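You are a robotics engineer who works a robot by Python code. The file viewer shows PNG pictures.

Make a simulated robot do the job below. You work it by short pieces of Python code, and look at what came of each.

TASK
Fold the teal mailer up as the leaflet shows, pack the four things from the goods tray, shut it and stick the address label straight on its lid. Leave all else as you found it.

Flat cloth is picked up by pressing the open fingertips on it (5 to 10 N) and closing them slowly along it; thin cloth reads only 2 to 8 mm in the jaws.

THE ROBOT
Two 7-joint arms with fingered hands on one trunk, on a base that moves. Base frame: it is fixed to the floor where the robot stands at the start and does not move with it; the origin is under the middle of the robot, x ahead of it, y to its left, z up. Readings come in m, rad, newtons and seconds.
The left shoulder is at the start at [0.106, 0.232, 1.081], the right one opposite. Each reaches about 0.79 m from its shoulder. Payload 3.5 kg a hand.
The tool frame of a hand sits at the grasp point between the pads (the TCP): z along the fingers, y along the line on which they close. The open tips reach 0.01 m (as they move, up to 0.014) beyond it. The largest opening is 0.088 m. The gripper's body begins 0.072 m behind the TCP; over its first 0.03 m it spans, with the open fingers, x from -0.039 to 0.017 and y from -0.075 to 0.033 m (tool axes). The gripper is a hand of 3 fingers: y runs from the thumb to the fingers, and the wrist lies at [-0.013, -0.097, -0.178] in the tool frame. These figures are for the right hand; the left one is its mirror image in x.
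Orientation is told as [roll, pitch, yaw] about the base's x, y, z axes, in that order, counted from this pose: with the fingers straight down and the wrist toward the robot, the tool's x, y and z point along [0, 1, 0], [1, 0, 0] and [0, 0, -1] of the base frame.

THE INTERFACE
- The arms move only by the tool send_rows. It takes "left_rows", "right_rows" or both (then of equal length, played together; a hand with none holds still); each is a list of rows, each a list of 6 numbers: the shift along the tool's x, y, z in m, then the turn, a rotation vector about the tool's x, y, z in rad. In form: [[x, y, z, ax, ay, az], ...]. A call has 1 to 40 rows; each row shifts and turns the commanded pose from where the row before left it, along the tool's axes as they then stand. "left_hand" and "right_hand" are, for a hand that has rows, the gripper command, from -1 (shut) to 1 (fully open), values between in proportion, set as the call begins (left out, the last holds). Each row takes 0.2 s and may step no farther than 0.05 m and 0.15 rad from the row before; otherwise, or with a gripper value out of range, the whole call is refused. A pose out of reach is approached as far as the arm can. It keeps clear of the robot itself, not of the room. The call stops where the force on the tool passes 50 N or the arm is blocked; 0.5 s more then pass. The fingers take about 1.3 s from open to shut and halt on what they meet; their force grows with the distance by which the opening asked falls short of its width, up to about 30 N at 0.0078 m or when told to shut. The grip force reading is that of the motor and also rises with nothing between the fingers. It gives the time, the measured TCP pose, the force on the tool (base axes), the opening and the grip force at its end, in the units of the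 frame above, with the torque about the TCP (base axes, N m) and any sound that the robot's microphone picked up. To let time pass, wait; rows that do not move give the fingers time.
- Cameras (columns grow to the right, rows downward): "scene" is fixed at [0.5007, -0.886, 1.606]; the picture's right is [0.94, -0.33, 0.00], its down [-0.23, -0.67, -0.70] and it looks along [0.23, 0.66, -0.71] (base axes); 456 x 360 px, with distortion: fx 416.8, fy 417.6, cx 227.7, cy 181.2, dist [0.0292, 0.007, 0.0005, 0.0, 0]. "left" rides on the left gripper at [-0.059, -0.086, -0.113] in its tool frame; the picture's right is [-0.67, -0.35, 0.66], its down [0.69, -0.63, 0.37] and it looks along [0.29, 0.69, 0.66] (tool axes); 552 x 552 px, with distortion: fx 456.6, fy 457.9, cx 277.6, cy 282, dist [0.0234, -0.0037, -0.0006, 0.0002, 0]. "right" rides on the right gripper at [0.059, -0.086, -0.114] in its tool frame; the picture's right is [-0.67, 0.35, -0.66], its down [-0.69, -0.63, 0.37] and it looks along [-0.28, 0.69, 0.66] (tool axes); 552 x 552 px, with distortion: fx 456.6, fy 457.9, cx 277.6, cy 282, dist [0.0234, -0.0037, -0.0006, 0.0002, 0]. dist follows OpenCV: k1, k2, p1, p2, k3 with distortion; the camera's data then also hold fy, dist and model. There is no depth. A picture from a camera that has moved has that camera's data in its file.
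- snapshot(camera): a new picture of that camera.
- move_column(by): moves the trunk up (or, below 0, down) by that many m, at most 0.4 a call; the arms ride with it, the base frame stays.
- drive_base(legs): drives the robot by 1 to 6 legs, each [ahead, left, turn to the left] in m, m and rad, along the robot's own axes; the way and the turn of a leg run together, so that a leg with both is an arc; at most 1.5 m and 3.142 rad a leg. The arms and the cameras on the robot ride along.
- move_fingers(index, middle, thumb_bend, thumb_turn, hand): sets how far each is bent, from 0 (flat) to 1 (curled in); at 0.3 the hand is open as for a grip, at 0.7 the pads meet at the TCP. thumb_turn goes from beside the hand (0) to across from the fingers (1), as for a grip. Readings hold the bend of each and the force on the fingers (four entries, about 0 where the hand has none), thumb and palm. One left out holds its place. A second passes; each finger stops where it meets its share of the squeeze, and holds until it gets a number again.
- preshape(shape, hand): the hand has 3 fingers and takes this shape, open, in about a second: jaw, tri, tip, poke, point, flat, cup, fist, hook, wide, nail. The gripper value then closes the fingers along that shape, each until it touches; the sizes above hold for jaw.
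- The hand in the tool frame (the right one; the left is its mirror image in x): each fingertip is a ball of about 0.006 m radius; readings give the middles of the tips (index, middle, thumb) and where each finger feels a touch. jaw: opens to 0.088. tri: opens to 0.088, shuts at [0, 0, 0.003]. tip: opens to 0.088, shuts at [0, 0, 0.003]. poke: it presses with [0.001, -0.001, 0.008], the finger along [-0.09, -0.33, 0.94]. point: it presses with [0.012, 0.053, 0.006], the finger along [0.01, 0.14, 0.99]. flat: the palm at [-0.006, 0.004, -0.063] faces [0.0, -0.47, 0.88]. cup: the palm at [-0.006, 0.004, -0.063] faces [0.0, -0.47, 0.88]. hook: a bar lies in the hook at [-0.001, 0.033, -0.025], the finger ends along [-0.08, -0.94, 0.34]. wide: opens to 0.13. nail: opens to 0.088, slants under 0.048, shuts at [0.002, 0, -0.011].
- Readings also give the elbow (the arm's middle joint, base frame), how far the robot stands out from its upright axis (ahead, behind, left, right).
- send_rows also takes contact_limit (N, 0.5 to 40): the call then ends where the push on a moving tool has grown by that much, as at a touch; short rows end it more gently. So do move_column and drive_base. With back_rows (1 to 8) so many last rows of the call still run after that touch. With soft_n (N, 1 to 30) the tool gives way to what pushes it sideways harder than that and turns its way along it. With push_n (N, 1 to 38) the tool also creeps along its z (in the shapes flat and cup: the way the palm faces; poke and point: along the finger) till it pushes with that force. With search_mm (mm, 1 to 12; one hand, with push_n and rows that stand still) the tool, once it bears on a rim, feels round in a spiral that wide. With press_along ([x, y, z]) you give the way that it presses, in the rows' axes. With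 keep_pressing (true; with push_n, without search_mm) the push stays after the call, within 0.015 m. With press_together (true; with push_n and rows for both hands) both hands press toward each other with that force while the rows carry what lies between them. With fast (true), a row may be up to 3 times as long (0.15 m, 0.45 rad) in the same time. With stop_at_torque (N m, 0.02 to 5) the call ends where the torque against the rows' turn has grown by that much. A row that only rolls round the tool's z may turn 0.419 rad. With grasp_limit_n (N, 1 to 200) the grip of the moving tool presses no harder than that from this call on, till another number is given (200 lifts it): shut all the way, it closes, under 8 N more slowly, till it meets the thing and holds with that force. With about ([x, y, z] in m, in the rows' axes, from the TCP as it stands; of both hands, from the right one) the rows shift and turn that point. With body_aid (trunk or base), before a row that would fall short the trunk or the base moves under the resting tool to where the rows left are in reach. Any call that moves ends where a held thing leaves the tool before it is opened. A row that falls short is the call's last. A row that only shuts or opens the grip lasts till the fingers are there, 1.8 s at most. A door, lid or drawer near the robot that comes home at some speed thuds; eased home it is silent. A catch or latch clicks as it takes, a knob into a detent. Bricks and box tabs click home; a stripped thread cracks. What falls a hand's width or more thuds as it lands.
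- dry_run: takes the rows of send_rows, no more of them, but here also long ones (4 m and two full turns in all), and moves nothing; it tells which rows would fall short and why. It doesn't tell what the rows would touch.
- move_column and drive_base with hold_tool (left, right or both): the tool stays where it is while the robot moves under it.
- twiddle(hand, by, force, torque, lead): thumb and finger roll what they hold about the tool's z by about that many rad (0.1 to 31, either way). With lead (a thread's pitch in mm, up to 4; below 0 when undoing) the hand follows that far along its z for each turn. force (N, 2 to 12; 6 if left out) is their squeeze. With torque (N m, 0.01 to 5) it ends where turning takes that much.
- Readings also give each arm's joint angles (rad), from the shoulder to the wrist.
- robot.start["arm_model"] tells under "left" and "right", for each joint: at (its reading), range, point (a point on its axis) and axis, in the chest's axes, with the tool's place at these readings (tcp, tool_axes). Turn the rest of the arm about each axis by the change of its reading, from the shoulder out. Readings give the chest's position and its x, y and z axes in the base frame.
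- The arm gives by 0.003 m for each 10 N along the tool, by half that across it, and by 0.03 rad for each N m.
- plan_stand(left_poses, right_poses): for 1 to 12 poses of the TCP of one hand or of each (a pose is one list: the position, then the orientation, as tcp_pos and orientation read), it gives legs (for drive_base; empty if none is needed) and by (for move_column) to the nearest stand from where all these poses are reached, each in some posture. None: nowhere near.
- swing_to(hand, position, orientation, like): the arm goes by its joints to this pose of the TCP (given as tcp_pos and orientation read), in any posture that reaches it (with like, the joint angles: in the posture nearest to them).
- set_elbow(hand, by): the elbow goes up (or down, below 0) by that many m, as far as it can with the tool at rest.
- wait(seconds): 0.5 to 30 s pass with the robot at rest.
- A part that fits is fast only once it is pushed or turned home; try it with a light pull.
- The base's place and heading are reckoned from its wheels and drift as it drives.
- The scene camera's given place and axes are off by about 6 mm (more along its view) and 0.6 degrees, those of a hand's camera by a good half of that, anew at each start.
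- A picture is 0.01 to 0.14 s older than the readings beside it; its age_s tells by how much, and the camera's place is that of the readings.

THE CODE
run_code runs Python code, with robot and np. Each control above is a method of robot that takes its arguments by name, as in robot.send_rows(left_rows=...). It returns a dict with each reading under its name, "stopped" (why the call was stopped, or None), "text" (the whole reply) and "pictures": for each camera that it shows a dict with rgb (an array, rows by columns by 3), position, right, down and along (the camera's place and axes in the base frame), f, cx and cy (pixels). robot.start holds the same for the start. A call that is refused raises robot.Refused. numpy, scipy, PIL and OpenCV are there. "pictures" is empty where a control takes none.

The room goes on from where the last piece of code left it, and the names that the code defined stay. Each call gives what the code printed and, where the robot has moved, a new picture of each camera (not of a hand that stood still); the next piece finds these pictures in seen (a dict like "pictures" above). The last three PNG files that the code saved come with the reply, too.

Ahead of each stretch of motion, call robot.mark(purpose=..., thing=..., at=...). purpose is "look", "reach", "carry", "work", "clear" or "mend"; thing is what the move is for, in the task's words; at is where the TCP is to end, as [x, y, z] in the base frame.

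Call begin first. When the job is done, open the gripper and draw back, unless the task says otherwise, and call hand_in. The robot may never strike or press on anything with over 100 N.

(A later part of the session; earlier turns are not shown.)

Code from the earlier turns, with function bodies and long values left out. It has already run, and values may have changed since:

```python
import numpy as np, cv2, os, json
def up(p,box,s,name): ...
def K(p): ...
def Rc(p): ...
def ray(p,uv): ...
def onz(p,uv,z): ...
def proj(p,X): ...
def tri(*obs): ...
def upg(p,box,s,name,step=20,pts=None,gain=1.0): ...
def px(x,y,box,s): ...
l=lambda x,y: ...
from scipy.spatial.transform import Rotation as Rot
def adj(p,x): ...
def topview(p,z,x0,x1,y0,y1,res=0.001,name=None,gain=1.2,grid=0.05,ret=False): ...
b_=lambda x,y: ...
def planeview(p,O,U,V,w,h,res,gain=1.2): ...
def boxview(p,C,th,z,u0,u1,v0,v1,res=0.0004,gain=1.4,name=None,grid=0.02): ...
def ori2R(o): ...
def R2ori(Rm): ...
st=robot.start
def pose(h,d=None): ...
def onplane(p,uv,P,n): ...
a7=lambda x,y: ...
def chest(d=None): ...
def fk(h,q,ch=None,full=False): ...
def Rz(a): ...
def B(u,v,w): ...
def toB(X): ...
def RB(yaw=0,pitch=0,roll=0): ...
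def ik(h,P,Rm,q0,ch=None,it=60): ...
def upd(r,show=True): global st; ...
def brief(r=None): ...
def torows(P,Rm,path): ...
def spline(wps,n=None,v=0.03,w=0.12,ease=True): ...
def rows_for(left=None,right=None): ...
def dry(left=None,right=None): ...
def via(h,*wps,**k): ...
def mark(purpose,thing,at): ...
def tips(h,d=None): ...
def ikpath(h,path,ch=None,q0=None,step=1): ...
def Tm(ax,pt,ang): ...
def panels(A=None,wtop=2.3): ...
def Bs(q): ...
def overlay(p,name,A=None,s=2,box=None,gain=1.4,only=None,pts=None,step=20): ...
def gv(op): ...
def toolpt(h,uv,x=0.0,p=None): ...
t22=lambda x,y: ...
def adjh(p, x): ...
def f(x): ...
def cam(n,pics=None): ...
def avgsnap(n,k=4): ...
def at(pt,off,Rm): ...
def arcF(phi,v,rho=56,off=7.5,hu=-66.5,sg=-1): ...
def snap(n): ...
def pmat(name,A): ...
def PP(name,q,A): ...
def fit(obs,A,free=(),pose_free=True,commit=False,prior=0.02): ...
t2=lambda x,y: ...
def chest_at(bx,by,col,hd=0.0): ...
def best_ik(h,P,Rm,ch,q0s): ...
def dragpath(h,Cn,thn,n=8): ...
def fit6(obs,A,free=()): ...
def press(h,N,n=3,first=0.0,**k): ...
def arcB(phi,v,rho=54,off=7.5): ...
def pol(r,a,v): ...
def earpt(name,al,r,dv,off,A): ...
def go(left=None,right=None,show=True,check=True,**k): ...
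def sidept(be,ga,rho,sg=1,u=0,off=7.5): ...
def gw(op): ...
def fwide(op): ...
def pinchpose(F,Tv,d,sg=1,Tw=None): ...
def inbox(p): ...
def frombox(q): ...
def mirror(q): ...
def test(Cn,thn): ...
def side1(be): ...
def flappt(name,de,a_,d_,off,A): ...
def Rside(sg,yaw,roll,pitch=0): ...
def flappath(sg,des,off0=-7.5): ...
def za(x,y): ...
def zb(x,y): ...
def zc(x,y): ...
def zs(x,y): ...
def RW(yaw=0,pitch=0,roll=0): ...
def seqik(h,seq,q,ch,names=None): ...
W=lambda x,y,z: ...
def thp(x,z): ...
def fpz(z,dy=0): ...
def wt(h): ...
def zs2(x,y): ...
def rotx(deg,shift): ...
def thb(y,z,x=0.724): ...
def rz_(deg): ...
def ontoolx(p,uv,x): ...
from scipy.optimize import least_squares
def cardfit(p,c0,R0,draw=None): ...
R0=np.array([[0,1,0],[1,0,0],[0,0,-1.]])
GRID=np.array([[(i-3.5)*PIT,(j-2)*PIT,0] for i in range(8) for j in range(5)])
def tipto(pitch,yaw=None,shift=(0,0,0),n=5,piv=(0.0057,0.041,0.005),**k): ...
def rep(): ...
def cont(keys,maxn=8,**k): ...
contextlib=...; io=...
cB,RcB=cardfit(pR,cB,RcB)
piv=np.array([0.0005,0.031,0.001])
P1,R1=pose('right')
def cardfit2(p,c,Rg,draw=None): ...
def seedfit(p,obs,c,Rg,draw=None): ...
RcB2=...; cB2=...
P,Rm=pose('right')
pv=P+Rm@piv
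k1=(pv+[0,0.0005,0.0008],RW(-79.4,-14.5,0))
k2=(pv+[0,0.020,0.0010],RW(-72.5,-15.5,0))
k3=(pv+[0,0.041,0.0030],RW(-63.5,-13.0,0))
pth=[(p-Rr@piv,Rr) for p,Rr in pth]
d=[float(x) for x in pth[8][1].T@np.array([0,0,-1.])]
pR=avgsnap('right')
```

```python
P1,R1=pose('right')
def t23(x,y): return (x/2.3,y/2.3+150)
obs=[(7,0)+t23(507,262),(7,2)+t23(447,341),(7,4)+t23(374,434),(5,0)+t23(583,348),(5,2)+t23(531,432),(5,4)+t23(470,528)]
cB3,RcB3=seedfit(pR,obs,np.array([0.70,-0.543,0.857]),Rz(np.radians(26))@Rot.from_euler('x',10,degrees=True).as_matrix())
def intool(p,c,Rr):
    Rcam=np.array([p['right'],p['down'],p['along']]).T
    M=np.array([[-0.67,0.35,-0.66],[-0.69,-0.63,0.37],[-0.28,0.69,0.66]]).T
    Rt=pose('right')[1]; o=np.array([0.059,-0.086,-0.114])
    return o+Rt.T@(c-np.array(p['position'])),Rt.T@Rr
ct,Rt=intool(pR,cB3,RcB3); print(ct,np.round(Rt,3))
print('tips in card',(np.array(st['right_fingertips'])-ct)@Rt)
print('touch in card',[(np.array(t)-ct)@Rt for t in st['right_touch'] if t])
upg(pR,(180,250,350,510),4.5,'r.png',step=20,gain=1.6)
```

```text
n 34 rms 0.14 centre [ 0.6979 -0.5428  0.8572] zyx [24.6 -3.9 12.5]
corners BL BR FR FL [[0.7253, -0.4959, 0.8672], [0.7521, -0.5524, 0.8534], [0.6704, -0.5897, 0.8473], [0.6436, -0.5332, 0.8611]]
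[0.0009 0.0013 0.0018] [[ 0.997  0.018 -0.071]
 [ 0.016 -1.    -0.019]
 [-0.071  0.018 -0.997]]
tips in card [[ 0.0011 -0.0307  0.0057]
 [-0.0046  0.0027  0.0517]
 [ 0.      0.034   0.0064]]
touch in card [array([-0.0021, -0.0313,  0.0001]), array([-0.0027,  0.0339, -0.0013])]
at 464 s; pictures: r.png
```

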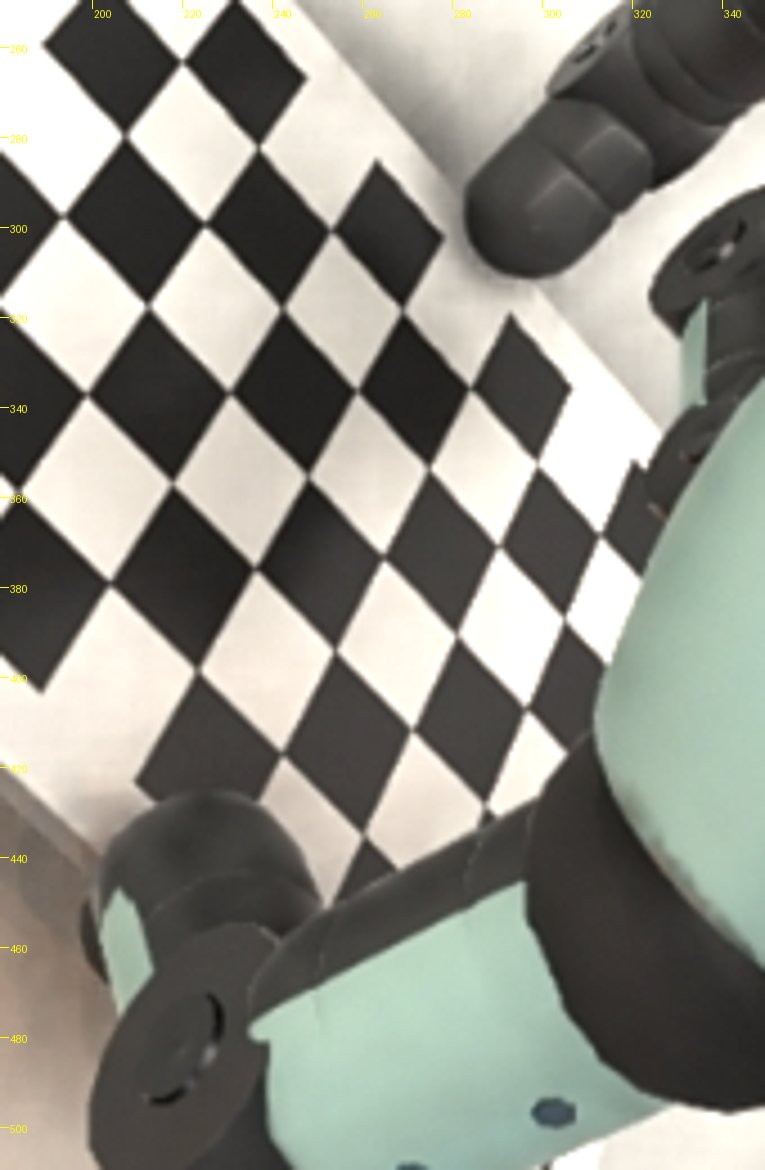

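```python
P,Rm=pose('right')
Ra=RW(-65,-9,0)
mark('clear','checkerboard card',P+[0,0,0.007])
pth=[(P+[0,0,0.0003],Rm)]+spline([(P,Rm),(P+[0.004,0.002,0.007],Ra)],n=3)
r=go(right=pth,right_hand=gv(0.080),show=False)
r=upd(robot.preshape(shape='jaw',hand='right')); rep()
pR=avgsnap('right')
upg(pR,(0,150,450,552),2.3,'r.png',step=20,gain=1.3)
```

```text
t 466.6 stopped: None
  left B [ 13.7 215.8 116.7] ori [-44.7   0.6 -30.5] F [0.18 0.22 0.8 ] op 0.0878 ff [0.0, 0.0, 0.0, 0.1, 0.0, 0.0] elb [0.4029, 0.4493, 1.037]
  right B [  78.3 -598.1   23.5] ori [  0.1   8.8 -64.6] F [ 0.56  0.55 -0.6 ] op 0.0796 ff [0.0, 0.0, 0.0, 0.0, 0.0, 0.1] elb [0.3823, -0.5409, 1.1223]
[[0.7253, -0.5808, 0.8537], [0.6803, -0.4967, 0.8705]] None [0.6, 0.5, -0.6] [[0.0045, 0.0464, 0.003], [-0.0083, 0.0442, 0.0048], [0.0, -0.0503, 0.0009]] [0.33, 0.35, 0.34, 0.98] 0.1
at 467 s; pictures: scene, right, r.png
```

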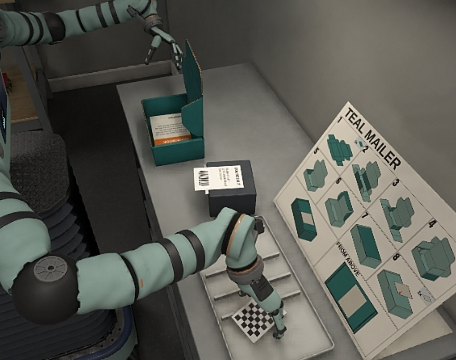

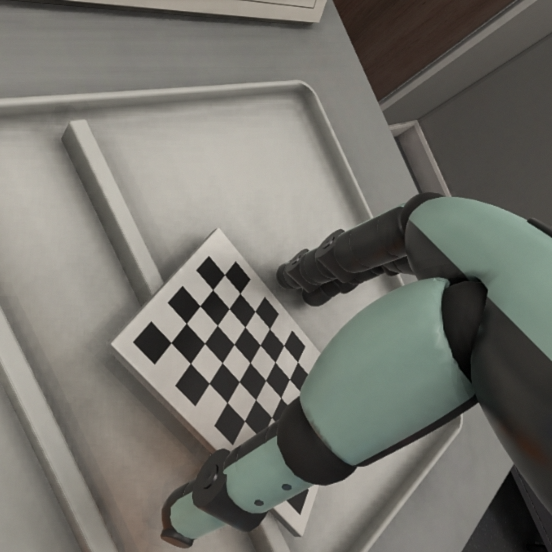

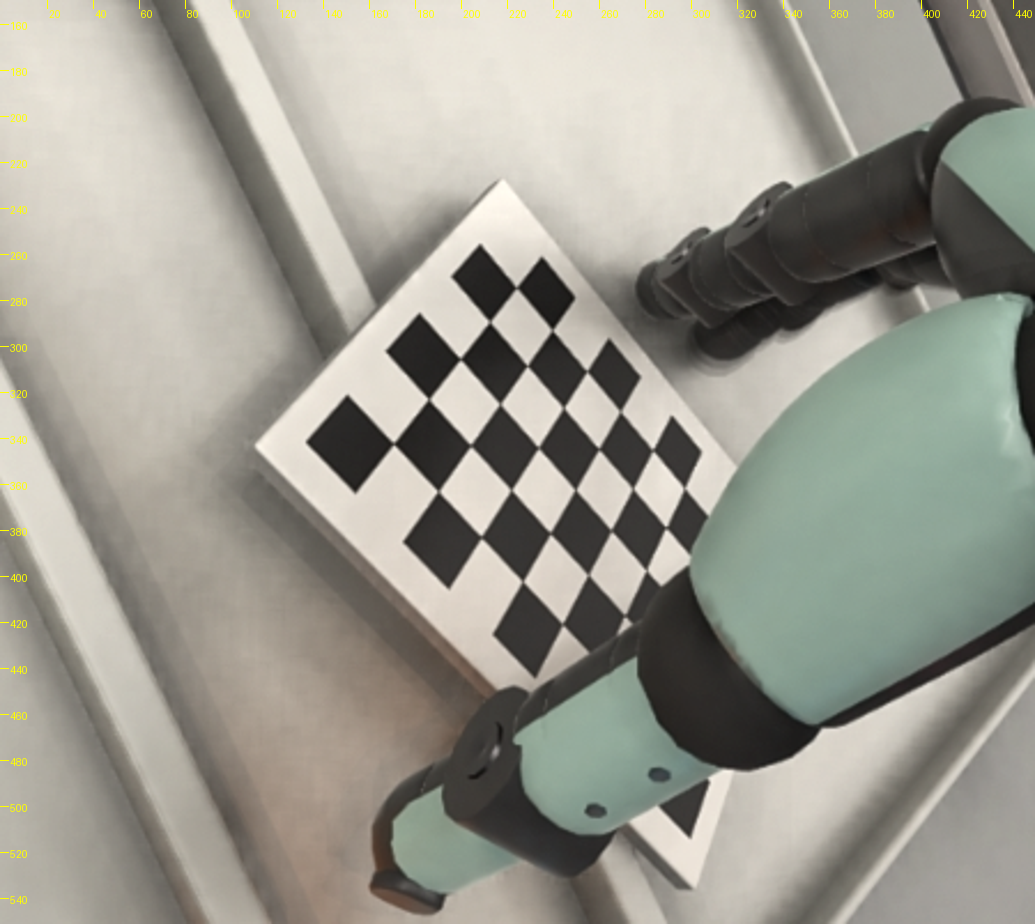

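```python
obs=[(7,0)+t23(517,288),(7,2)+t23(461,358),(7,4)+t23(394,444),(5,0)+t23(587,371),(5,2)+t23(539,448),(5,4)+t23(482,537)]
cB4,RcB4=seedfit(pR,obs,cB3,RcB3)
ct,Rt=intool(pR,cB4,RcB4); print(ct,np.round(Rt,3))
print('tips in card',(np.array(st['right_fingertips'])-ct)@Rt)
print(wt('right'))
for a in (-0.005,0,0.005,0.01,0.015,0.02): print(a,cB4+RcB4@[a,-0.0315,-0.0019],cB4+RcB4@[a,0.0315,-0.0019])
```

```text
n 28 rms 0.09 centre [ 0.6996 -0.5447  0.8562] zyx [21.4 -3.9 10.8]
corners BL BR FR FL [[0.7295, -0.4992, 0.8652], [0.7532, -0.5575, 0.8532], [0.6696, -0.5902, 0.8472], [0.6459, -0.532, 0.8591]]
[-0.004   0.0029  0.0081] [[ 0.995  0.057 -0.077]
 [ 0.059 -0.998  0.031]
 [-0.075 -0.035 -0.997]]
tips in card [[ 0.0114 -0.0427  0.0058]
 [-0.0016 -0.0413  0.0049]
 [ 0.0014  0.0536  0.0052]]
[[ 0.7253 -0.5808  0.8537]
 [ 0.7127 -0.584   0.8522]
 [ 0.6803 -0.4967  0.8705]]
-0.005 [ 0.7066 -0.5748  0.8481] [ 0.6832 -0.5175  0.8599]
0 [ 0.7112 -0.573   0.8484] [ 0.6879 -0.5157  0.8602]
0.005 [ 0.7159 -0.5712  0.8488] [ 0.6925 -0.5139  0.8605]
0.01 [ 0.7205 -0.5694  0.8491] [ 0.6972 -0.512   0.8609]
0.015 [ 0.7251 -0.5675  0.8494] [ 0.7018 -0.5102  0.8612]
0.02 [ 0.7298 -0.5657  0.8498] [ 0.7065 -0.5084  0.8616]
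at 467 s; pictures: none, as the robot has not moved
```

```python
Rg=RcB4@np.diag([1,-1,-1.])@Rot.from_rotvec(Rot.from_matrix(RW(0,0,0).T@RW(0,2.5,0)).as_rotvec()).as_matrix()
fin=np.array([-0.002,0.0378,0.0033])
tgt=cB4+RcB4@[0.011,-0.0378-0.0012,0]; tgt[2]=0.8500
Pg=tgt-Rg@fin
print(Pg,np.degrees(Rot.from_matrix(Rg@R0.T).as_euler('xyz')),'thumb',Pg+Rg@[0,-0.044,0.0015],(Pg+Rg@[0,-0.0385,0.002]-cB4)@RcB4)
mark('reach','checkerboard card',Pg)
r=go(right=via('right',(Pg+[0,0,0.002],Rg),(Pg+[0,0,0.0005],Rg),n=5),right_hand=gv(0.074),grasp_limit_n=10,contact_limit=3); rep()
print(wt('right'))
pR=avgsnap('right')
upg(pR,(0,150,450,552),2.3,'r.png',step=20,gain=1.3)
```

```text
[ 0.7121 -0.5413  0.8588] [  3.9157   8.2782 -68.0394] thumb [ 0.6958 -0.5007  0.8637] [ 0.013   0.0374 -0.0017]
t 469.0 stopped: stopped in row 5 (right hand): the force on the tool changed by as much as was asked; the commanded pose now lies on the row's line, as far along as the tool got
  left B [ 13.7 215.8 116.7] ori [-44.7   0.6 -30.5] F [-0.74 -0.77 -1.1 ] op 0.0878 ff [0.0, 0.0, 0.1, 0.1, 0.0, 0.0] elb [0.4029, 0.4493, 1.037]
  right B [  89.2 -596.2   20.9] ori [  3.4   8.1 -68. ] F [-0.17  0.79  0.2 ] op 0.0764 ff [0.0, 0.6, 0.0, 0.1, 0.1, 0.1] elb [0.3856, -0.5382, 1.1198]
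  >> right joints allow a turn about the tool's z of: [0.873, -2.269] | stopped in row 5 (right hand): the force on the tool changed by as much as was asked; the commanded pose now lies on the row's line, as far along as the tool got
[[0.7333, -0.5772, 0.8501], [0.6964, -0.5, 0.865]] [None, [-0.0127, 0.0442, 0.0105], None] [-0.1, 0.8, 0.2] [[0.0051, 0.0427, 0.0054], [-0.0093, 0.0428, 0.0028], [0.0, -0.044, 0.0023]] [0.35, 0.37, 0.37, 0.98] 0.1
[[ 0.7333 -0.5772  0.8501]
 [ 0.7199 -0.583   0.8518]
 [ 0.6964 -0.5     0.865 ]]
at 469 s; pictures: scene, right, r.png
```

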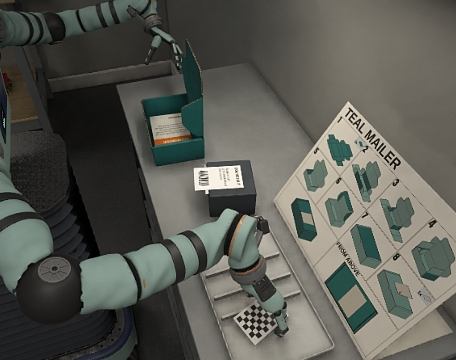

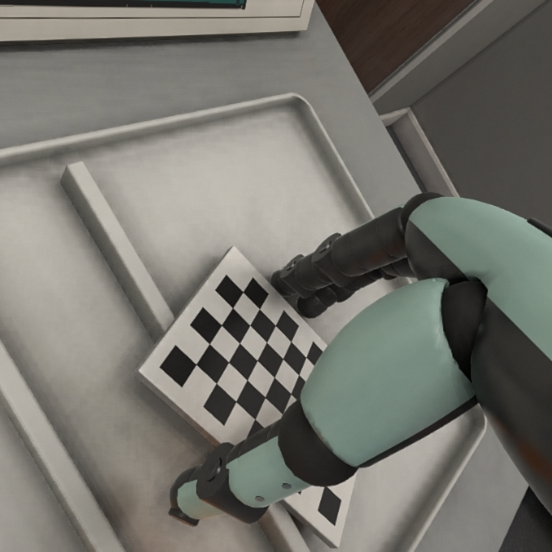

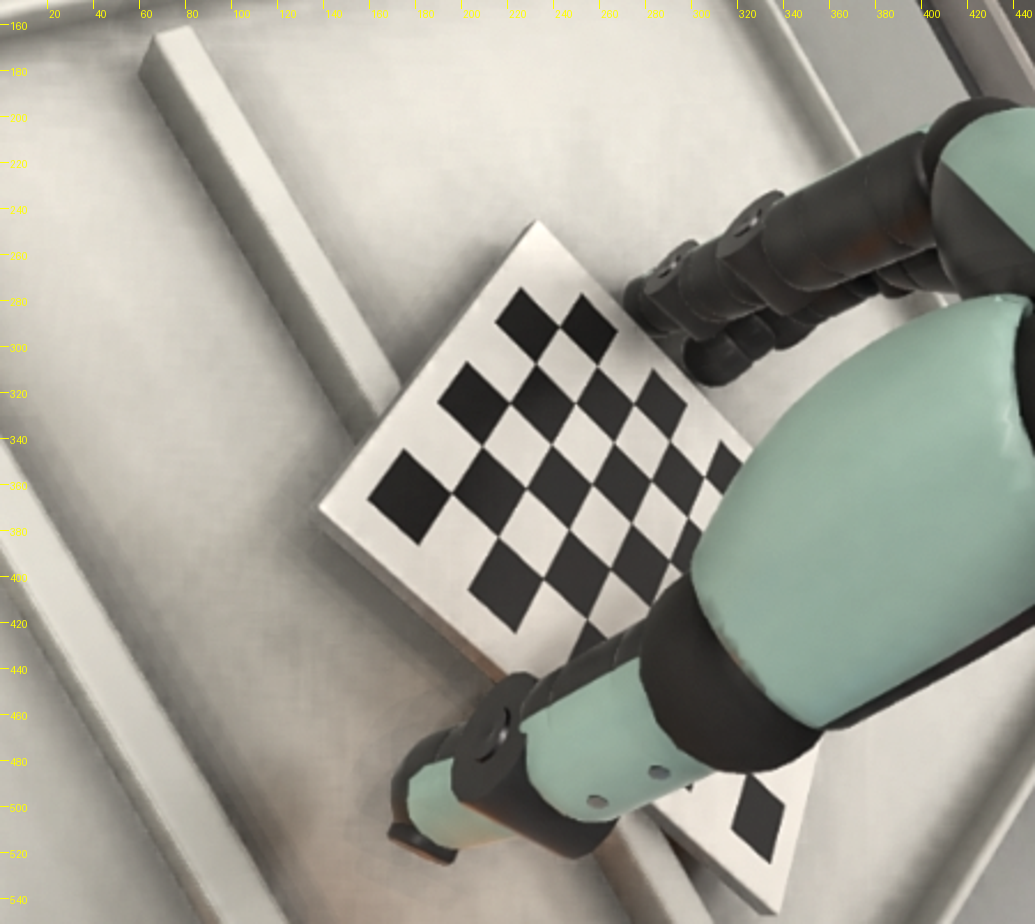

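```python
P,Rm=pose('right'); d=[float(x) for x in Rm.T@np.array([0,0,-1.])]
mark('work','checkerboard card',P)
r=upd(robot.send_rows(right_rows=[[0]*6]*5,right_hand=gv(0.052),push_n=3,press_along=d,keep_pressing=True,grasp_limit_n=10)); rep()
pR=avgsnap('right')
def t23(x,y): return (x/2.3,y/2.3+150)
obs=[(7,0)+t23(560,327),(7,2)+t23(511,403),(7,4)+t23(452,494),(5,0)+t23(636,403),(5,2)+t23(592,484),(5,4)+t23(543,579)]
upg(pR,(0,150,450,552),2.3,'r.png',step=20,gain=1.3)
try:
    cB5,RcB5=seedfit(pR,obs,cB4,RcB4)
    ct,Rt=intool(pR,cB5,RcB5); print(ct,np.round(Rt,3))
    print('tips in card',(np.array(st['right_fingertips'])-ct)@Rt)
    print('touch in card',[(np.array(t)-ct)@Rt for t in st['right_touch'] if t])
except Exception as e: print(e)
```

```text
t 471.0 stopped: None
  left B [ 13.5 216.1 116.6] ori [-44.7   0.6 -30.5] F [-0.04 -0.71  0.5 ] op 0.0878 ff [0.1, 0.1, 0.0, 0.0, 0.0, 0.0] elb [0.4029, 0.4493, 1.037]
  right B [  87.6 -596.9   19.8] ori [  3.4   8.1 -68. ] F [0.6  0.05 3.  ] op 0.0615 ff [2.6, 6.8, 0.1, 0.1, 8.4, 0.0] elb [0.3877, -0.5384, 1.1179]
  >> right joints allow a turn about the tool's z of: [0.873, -2.269]
[[0.7297, -0.5733, 0.8511], [0.6979, -0.5086, 0.8622]] [[0.0049, 0.0347, 0.0017], [-0.0101, 0.0341, 0.0054], [-0.0004, -0.0309, 0.0035]] [0.6, 0.0, 3.0] [[0.005, 0.0375, 0.004], [-0.0098, 0.0371, 0.0028], [-0.0002, -0.0352, 0.0028]] [0.4, 0.42, 0.44, 0.99] 10.0
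n 23 rms 0.21 centre [ 0.6999 -0.5471  0.8539] zyx [19.  -3.5 10.4]
corners BL BR FR FL [[0.7318, -0.5028, 0.8625], [0.7529, -0.5621, 0.8509], [0.668, -0.5913, 0.8454], [0.6468, -0.532, 0.8569]]
[-0.0136  0.0021  0.0044] [[ 0.999  0.043 -0.011]
 [ 0.043 -0.998  0.038]
 [-0.01  -0.038 -0.999]]
tips in card [[ 0.0201 -0.0345  0.0015]
 [ 0.0053 -0.0347  0.0029]
 [ 0.0118  0.0379  0.0001]]
touch in card [array([ 0.0199, -0.0316,  0.0037]), array([ 0.0048, -0.0318,  0.0002]), array([ 0.0117,  0.0336, -0.0005])]
at 471 s; pictures: scene, right, r.png
```

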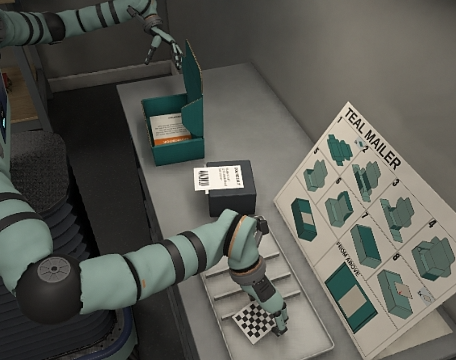

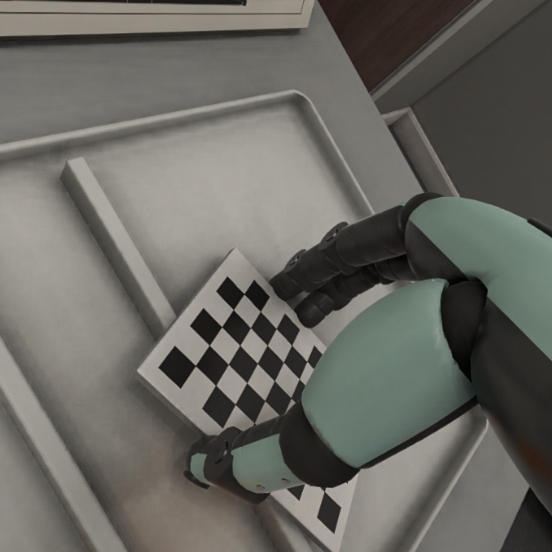

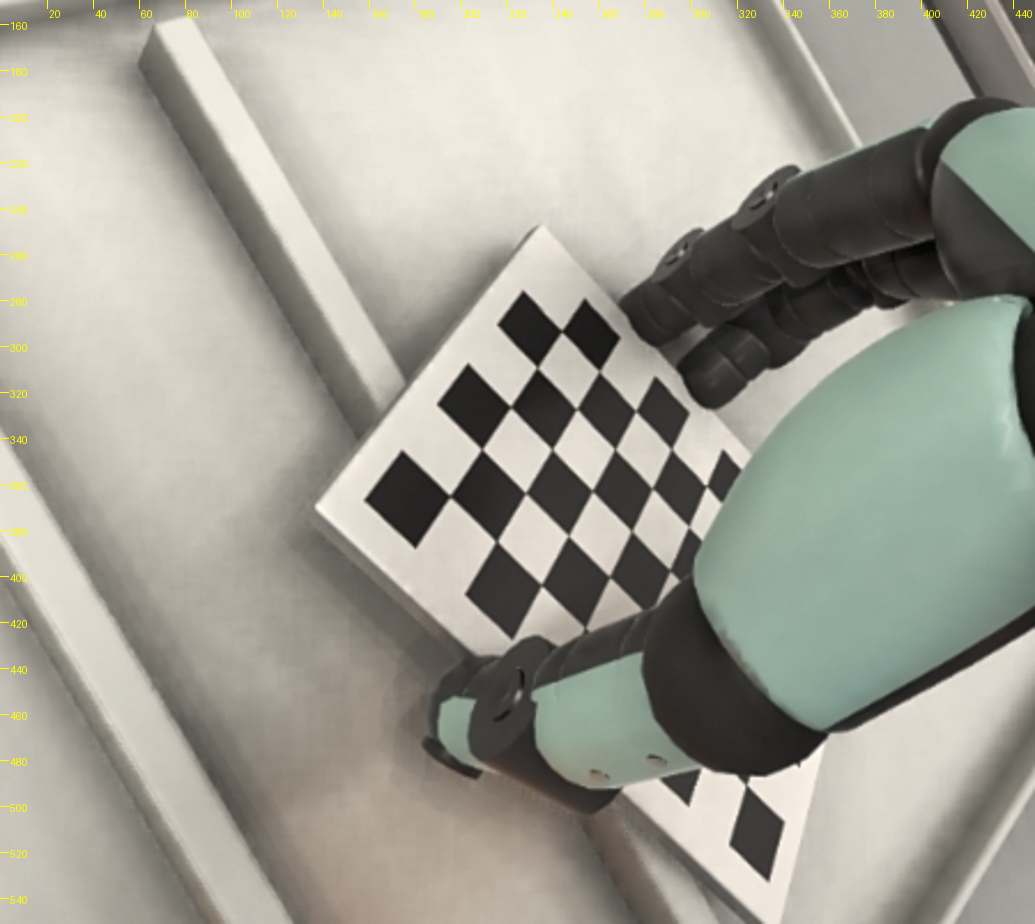

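```python
pRa=pR
P,Rm=pose('right')
Rlev=RW(-66,2,0)
mark('carry','checkerboard card',B(-10,0,32))
r=go(right=via('right',(P+[0,0,0.008],Rm),(P+[-0.003,0.002,0.024],Rlev),n=6)); rep()
pR=avgsnap('right')
upg(pR,(0,150,450,552),2.3,'r.png',step=20,gain=1.3)
```

```text
t 472.3 stopped: stopped in row 5 (right hand): the held thing left the tool; the commanded pose is now the measured one
  left B [ 13.8 215.6 116.8] ori [-44.7   0.6 -30.5] F [-0.03  0.4   0.3 ] op 0.0878 ff [0.0, 0.0, 0.0, 0.0, 0.0, 0.1] elb [0.4029, 0.4493, 1.037]
  right B [  85.9 -595.8   34.7] ori [  2.1   4.8 -67.4] F [-0.28 -0.22 -1.4 ] op 0.0512 ff [0.0, 0.0, 0.0, 0.1, 0.0, 0.0] elb [0.3869, -0.5362, 1.1237]
  >> right joints allow a turn about the tool's z of: [0.873, -2.443] | stopped in row 5 (right hand): the held thing left the tool; the commanded pose is now the measured one
[[0.7267, -0.5678, 0.8698], [0.697, -0.5107, 0.8745]] None [-0.3, -0.2, -1.4] [[0.0052, 0.0325, 0.0026], [-0.0102, 0.0319, 0.0028], [-0.0004, -0.0318, 0.003]] [0.47, 0.46, 0.47, 1.0] 0.1
at 472 s; pictures: scene, right, r.png
```

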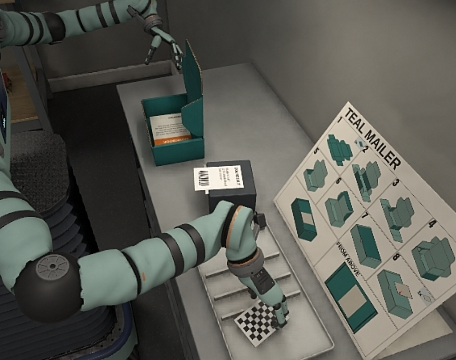

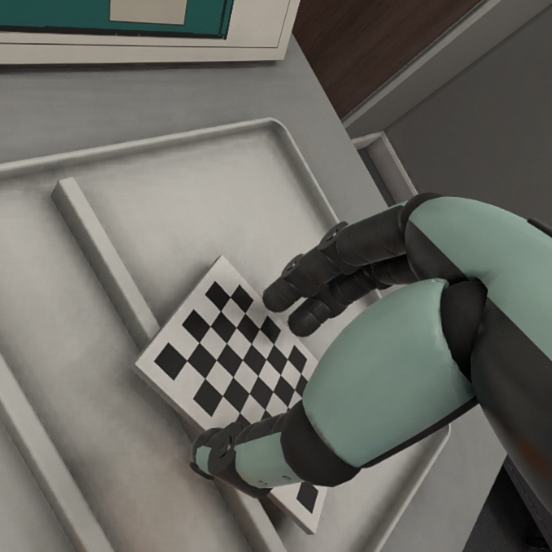

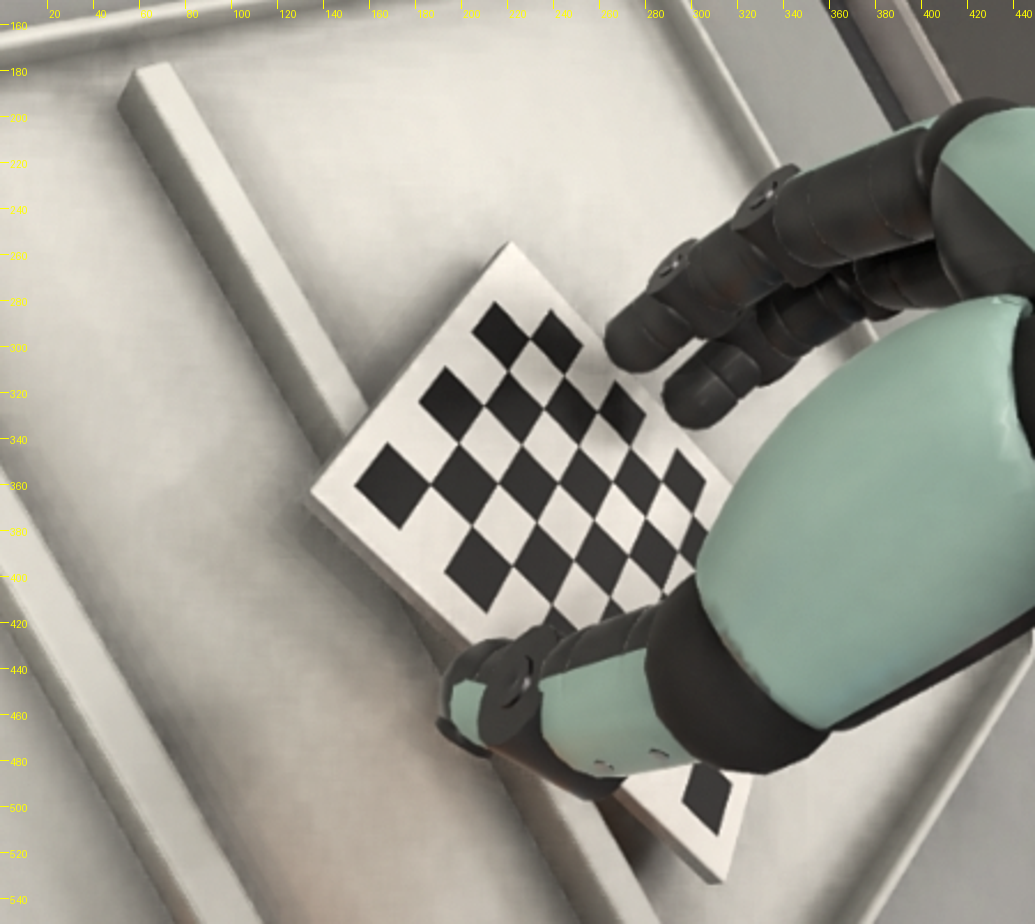

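```python
obs=[(7,0)+t23(530,339),(7,2)+t23(484,405),(7,4)+t23(431,484),(5,0)+t23(599,412),(5,2)+t23(558,484),(5,4)+t23(513,566)]
cB6,RcB6=seedfit(pR,obs,cB4,RcB4)
topview(pR,0.854,0.61,0.81,-0.64,-0.44,0.00022,'t.png',grid=0.02,gain=1.2)
```

```text
n 27 rms 0.08 centre [ 0.701  -0.5543  0.8547] zyx [19.5 -3.3  9.6]
corners BL BR FR FL [[0.7325, -0.5097, 0.8626], [0.7541, -0.569, 0.8519], [0.6694, -0.599, 0.8468], [0.6478, -0.5397, 0.8575]]
at 472 s; pictures: t.png
```

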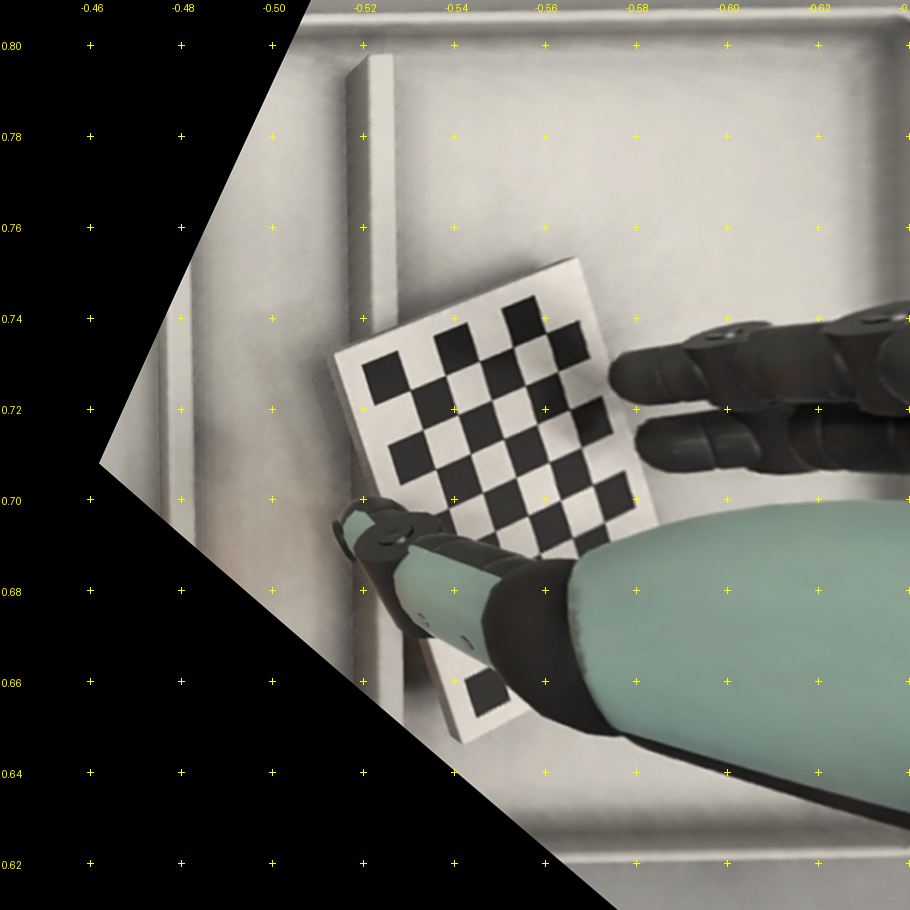

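```python
def pitchR(a): return RW(0,0,0).T@RW(0,a,0)
Rg=RcB6@np.diag([1,-1,-1.])@pitchR(2.0)
tgt=cB6+RcB6@[0.009,-0.0378-0.001,0]; tgt[2]=0.8508
Pg=tgt-Rg@fin
print(Pg,'thumb',Pg+Rg@[0,-0.044,0.0015],(Pg+Rg@[0,-0.0385,0.002]-cB6)@RcB6)
mark('mend','checkerboard card',Pg)
P,Rm=pose('right')
r=go(right=via('right',(Pg+[0,0,0.012],Rg),(Pg+[0,0,0.0005],Rg),n=7),right_hand=gv(0.076),contact_limit=3); rep()
print(wt('right'))
pR=avgsnap('right')
upg(pR,(0,150,450,552),2.3,'r.png',step=20,gain=1.3)
```

```text
[ 0.7116 -0.5519  0.8592] thumb [ 0.6967 -0.5106  0.8635] [0.0111 0.0378 0.0006]
t 474.5 stopped: stopped in row 7 (right hand): the force on the tool changed by as much as was asked; the commanded pose now lies on the row's line, as far along as the tool got
  left B [ 13.9 215.6 116.7] ori [-44.7   0.6 -30.5] F [ 0.22 -0.18  0.3 ] op 0.0878 ff [0.0, 0.0, 0.0, 0.0, 0.0, 0.1] elb [0.4029, 0.4493, 1.037]
  right B [  90.9 -608.7   20.2] ori [  3.4   7.6 -70. ] F [-0.17 -0.32 -0.1 ] op 0.0768 ff [0.0, 0.1, 0.1, 0.0, 0.1, 0.0] elb [0.3866, -0.5368, 1.1162]
  >> right joints allow a turn about the tool's z of: [1.047, -2.269] | stopped in row 7 (right hand): the force on the tool changed by as much as was asked; the commanded pose now lies on the row's line, as far along as the tool got
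[[0.7342, -0.5922, 0.8514], [0.6979, -0.5109, 0.8632]] None [-0.2, -0.3, -0.1] [[0.0061, 0.0445, 0.0035], [-0.0098, 0.0442, 0.0032], [-0.0002, -0.0451, 0.0032]] [0.36, 0.35, 0.35, 0.98] 0.1
[[ 0.7342 -0.5922  0.8514]
 [ 0.7191 -0.5973  0.8508]
 [ 0.6979 -0.5109  0.8632]]
at 474 s; pictures: scene, right, r.png
```

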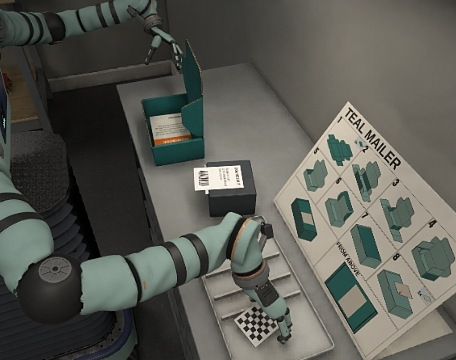

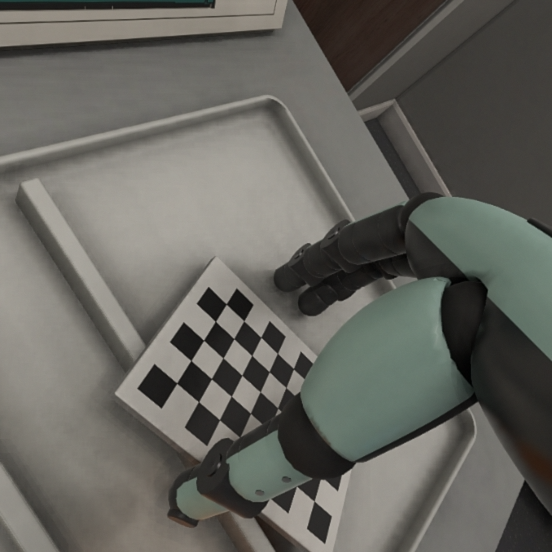

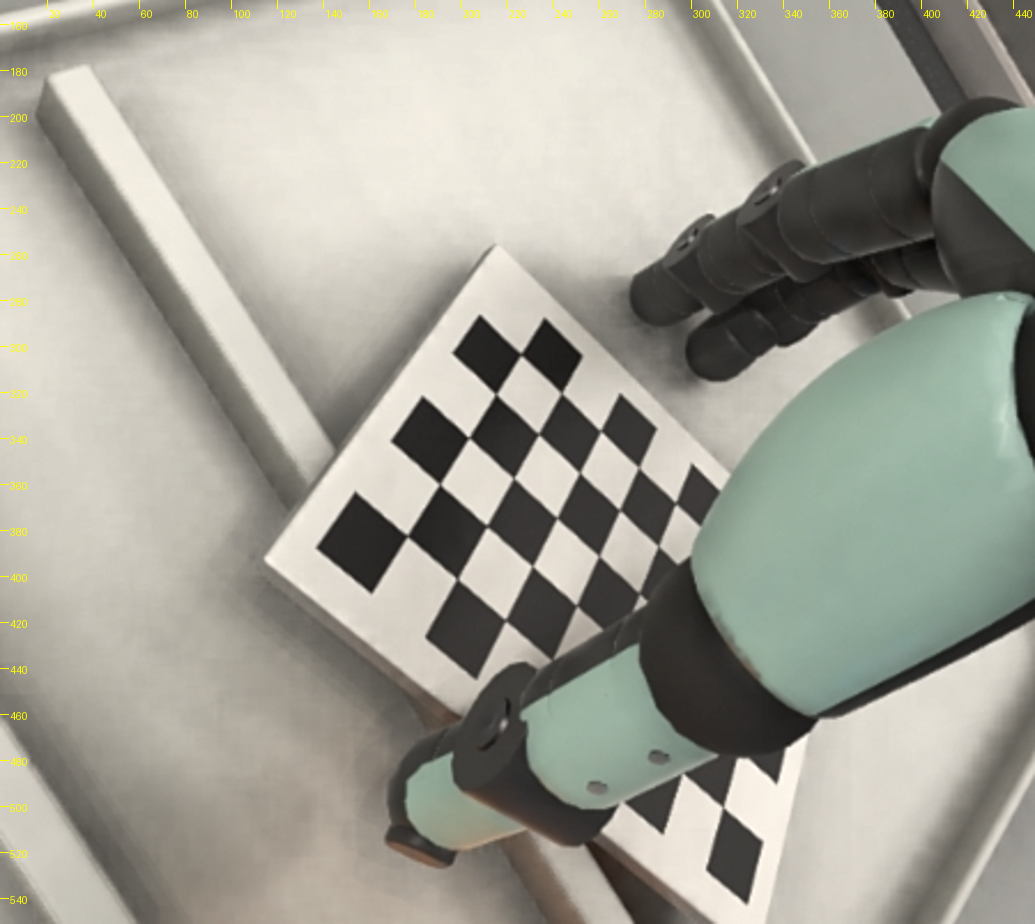

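```python
obs=[(7,0)+t23(521,354),(7,2)+t23(470,438),(7,4)+t23(408,536),(5,0)+t23(601,431),(5,2)+t23(556,519),(5,4)+t23(506,621)]
cB7,RcB7=seedfit(pR,obs,cB6,RcB6)
P,Rm=pose('right'); d=[float(x) for x in Rm.T@np.array([0,0,-1.])]
mark('work','checkerboard card',P)
r=upd(robot.send_rows(right_rows=[[0]*6]*5,right_hand=gv(0.055),push_n=2.5,press_along=d,keep_pressing=True,grasp_limit_n=8)); rep()
pR=avgsnap('right')
upg(pR,(0,150,450,552),2.3,'r.png',step=20,gain=1.3)
```

```text
n 22 rms 0.10 centre [ 0.7011 -0.5537  0.8546] zyx [19.6 -3.2  9.5]
corners BL BR FR FL [[0.7325, -0.509, 0.8624], [0.7543, -0.5682, 0.8518], [0.6696, -0.5984, 0.8468], [0.6479, -0.5392, 0.8574]]
t 476.9 stopped: None
  left B [ 13.6 216.2 116.5] ori [-44.7   0.6 -30.5] F [-0.37 -0.33 -0.5 ] op 0.0878 ff [0.1, 0.1, 0.0, 0.1, 0.1, 0.0] elb [0.4029, 0.4493, 1.037]
  right B [  89.4 -609.4   21. ] ori [  3.3   7.4 -70.1] F [ 0.13 -0.29  3.1 ] op 0.0582 ff [4.3, 2.9, 0.1, 0.0, 5.9, 0.1] elb [0.3866, -0.5368, 1.1162]
  >> right joints allow a turn about the tool's z of: [1.047, -2.269]
[[0.7276, -0.5815, 0.8542], [0.7, -0.5207, 0.863]] [[0.0073, 0.0335, 0.0097], [-0.0088, 0.0326, 0.0089], [-0.0009, -0.0305, 0.0036]] [0.1, -0.3, 3.1] [[0.0053, 0.032, 0.0032], [-0.0104, 0.0343, 0.003], [0.0001, -0.0352, 0.0028]] [0.46, 0.45, 0.43, 0.99] 8.0
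at 477 s; pictures: scene, right, r.png
```

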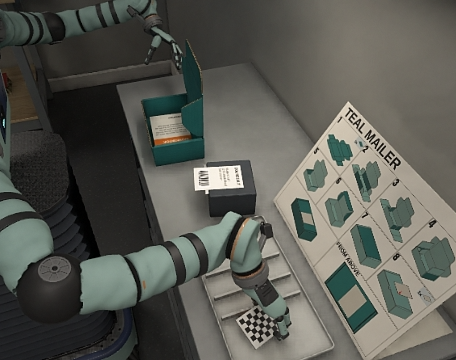

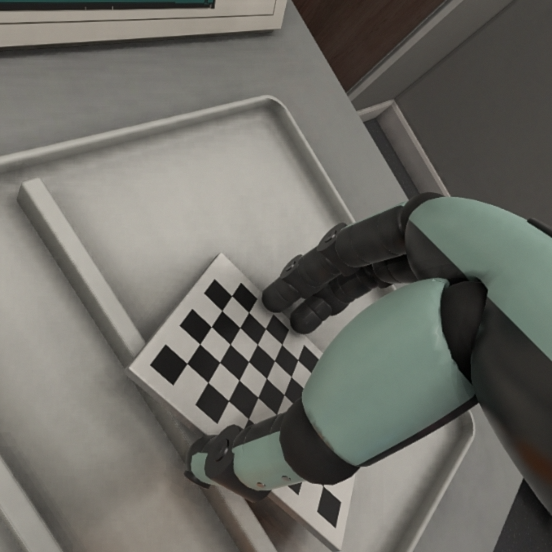

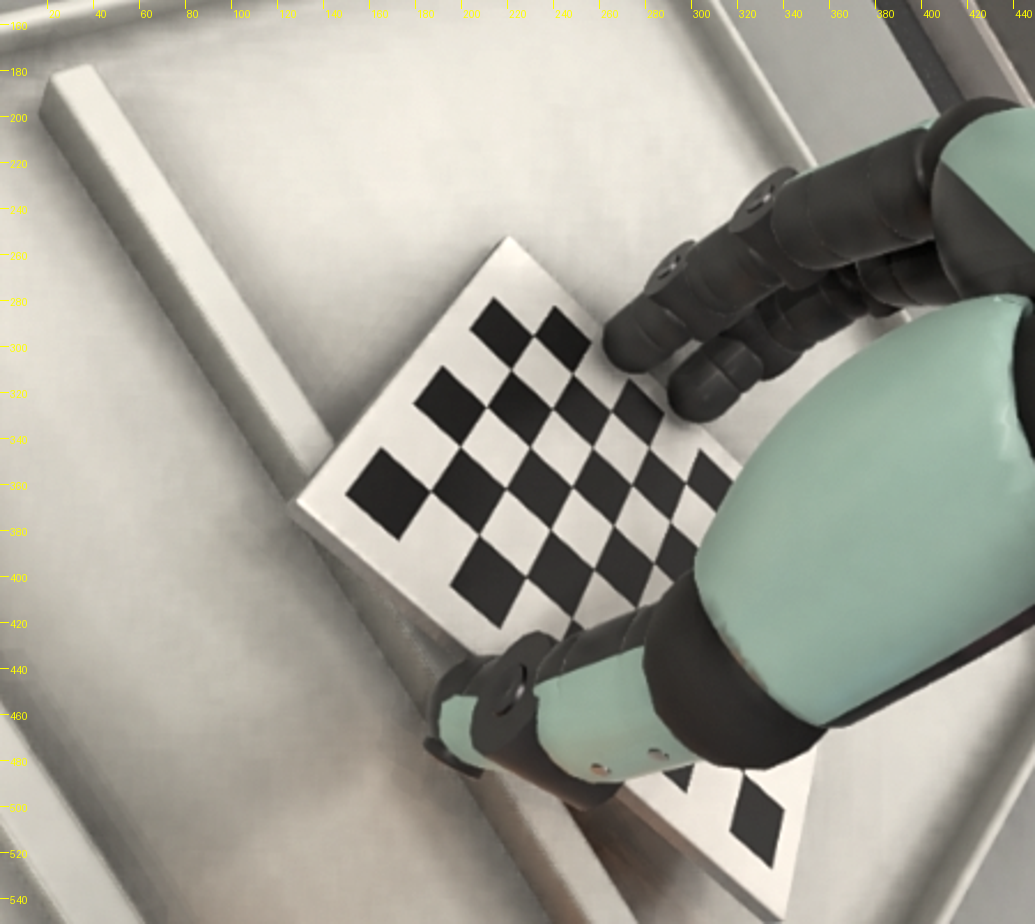

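```python
obs=[(7,0)+t23(534,336),(7,2)+t23(486,407),(7,4)+t23(432,491),(5,0)+t23(612,412),(5,2)+t23(572,489),(5,4)+t23(526,577)]
cB8,RcB8=seedfit(pR,obs,cB7,RcB7)
ct,Rt=intool(pR,cB8,RcB8); print(ct,np.round(Rt,3))
print('tips in card',(np.array(st['right_fingertips'])-ct)@Rt)
print('touch in card',[(np.array(t)-ct)@Rt for t in st['right_touch'] if t])
topview(pR,0.8556,0.61,0.81,-0.64,-0.44,0.00022,'t.png',grid=0.02,gain=1.2)
```

```text
n 23 rms 0.07 centre [ 0.7039 -0.5576  0.8553] zyx [17.7 -0.2 14.1]
corners BL BR FR FL [[0.7373, -0.5143, 0.8633], [0.7562, -0.5734, 0.8476], [0.6705, -0.6009, 0.8474], [0.6515, -0.5418, 0.863]]
[-0.0116  0.0026  0.0068] [[ 0.998  0.043  0.045]
 [ 0.038 -0.993  0.116]
 [ 0.05  -0.114 -0.992]]
tips in card [[ 0.0178 -0.028   0.0078]
 [ 0.0022 -0.031   0.0075]
 [ 0.0101  0.0385  0.0001]]
touch in card [array([ 0.0202, -0.0302,  0.0016]), array([ 0.0041, -0.0299,  0.0016]), array([ 0.0093,  0.0337, -0.0001])]
at 477 s; pictures: t.png
```

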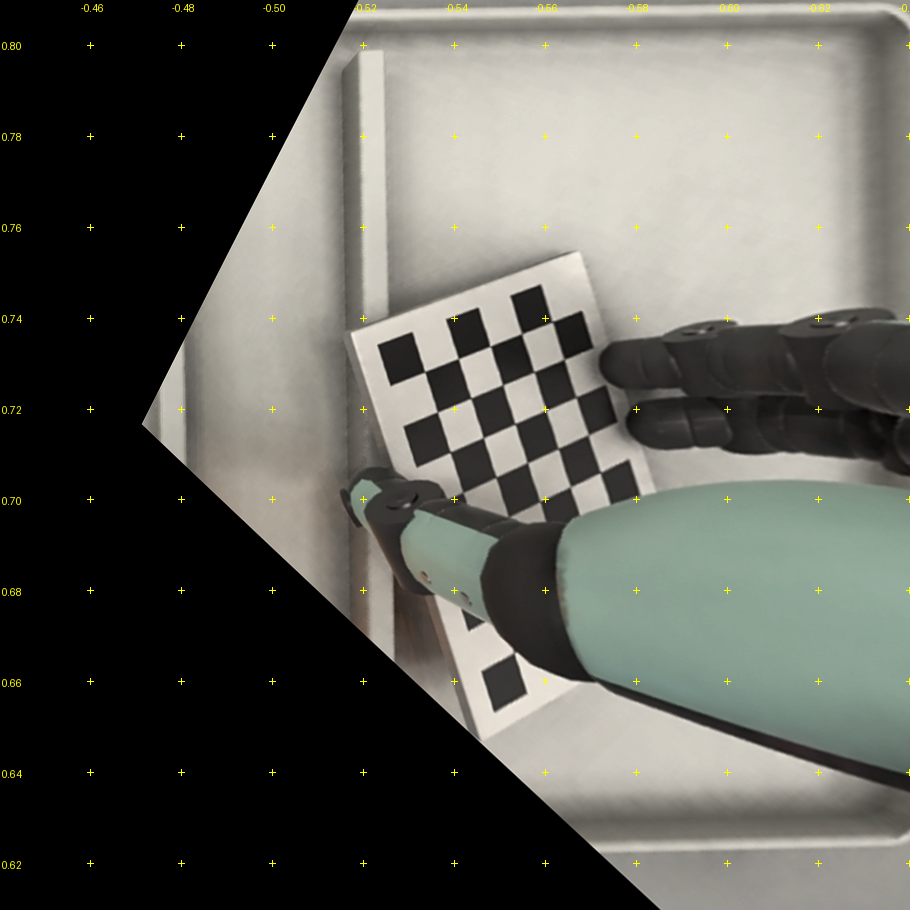

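```python
YE=-0.526; ZF=0.8435; HR=0.0123
def idealcard(cx,cy,th,lev=0.0):
    Rz_=Rz(np.radians(th)); ext=0.045*np.sin(np.radians(th))+0.0315*np.cos(np.radians(th))
    s=0.2
    for _ in range(8): s=np.arctan2(HR,YE-(cy-ext*np.cos(s)))
    s*=1-lev
    Rr=Rot.from_euler('x',s).as_matrix()@Rz_
    return np.array([cx,cy,ZF+HR+(cy-YE)*np.tan(s)+0.0037]),Rr
P,Rm=pose('right')
relP=RcB8.T@(P-cB8); relR=RcB8.T@Rm
keys=[(cB8,RcB8)]
c_,R_=idealcard(0.703,-0.547,25); keys.append((c_+[0,0,0.0005],R_@Rot.from_euler('x',2,degrees=True).as_matrix()))
keys.append(idealcard(0.702,-0.536,38))
keys.append(idealcard(0.701,-0.527,48,0.25))
keys.append(idealcard(0.701,-0.5215,52,1.0))
for c_,R_ in keys: print(c_,np.round(Rot.from_matrix(R_).as_euler('ZYX',degrees=True),1),'F',c_+R_@[0.01,-0.0315,0],'T',c_+R_@[0.01,0.0385,0])
pth=[(c_+R_@relP,R_@relR) for c_,R_ in spline(keys,n=16)]
mark('carry','checkerboard card',pth[-1][0])
d=[float(x) for x in pth[8][1].T@np.array([0,0,-1.])]
r=go(right=pth,push_n=2,press_along=d,keep_pressing=True); rep()
pR=avgsnap('right')
upg(pR,(0,150,450,552),2.3,'r.png',step=20,gain=1.3)
```

```text
[ 0.7039 -0.5576  0.8553] [17.7 -0.2 14.1] F [ 0.7227 -0.5836  0.8477] T [ 0.702  -0.519   0.8648]
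[ 0.703  -0.547   0.8562] [24.6 -4.3 11.3] F [ 0.7254 -0.5707  0.8508] T [ 0.6958 -0.5088  0.8645]
[ 0.702  -0.536   0.8575] [37.5 -6.9  9. ] F [ 0.7293 -0.5543  0.8538] T [ 0.6862 -0.5002  0.8647]
[ 0.701  -0.527   0.8593] [47.6 -7.1  6.5] F [ 0.7311 -0.5405  0.8571] T [ 0.6791 -0.4943  0.8649]
[ 0.701  -0.5215  0.8595] [52.  0.  0.] F [ 0.732  -0.533   0.8595] T [ 0.6768 -0.4899  0.8595]
t 480.5 stopped: stopped in row 16 (right hand): the held thing left the tool; the commanded pose is now the measured one
  left B [ 13.7 215.7 116.8] ori [-44.7   0.6 -30.5] F [ 0.36  0.53 -0.7 ] op 0.0878 ff [0.0, 0.1, 0.1, 0.0, 0.0, 0.0] elb [0.4029, 0.4493, 1.037]
  right B [  78.3 -571.1   24.8] ori [  5.6  -4.3 -37.2] F [-0.18 -0.22  0.2 ] op 0.0568 ff [0.0, 0.1, 0.0, 0.1, 0.1, 0.0] elb [0.3421, -0.5583, 1.1374]
  >> right joints allow a turn about the tool's z of: [1.047, -0.524] | stopped in row 16 (right hand): the held thing left the tool; the commanded pose is now the measured one
[[0.7348, -0.5311, 0.8653], [0.6771, -0.4939, 0.8595]] None [-0.2, -0.2, 0.2] [[0.0054, 0.0343, 0.0028], [-0.0096, 0.0332, 0.0029], [0.0001, -0.0344, 0.003]] [0.44, 0.45, 0.44, 0.99] 0.0
at 481 s; pictures: scene, right, r.png
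```

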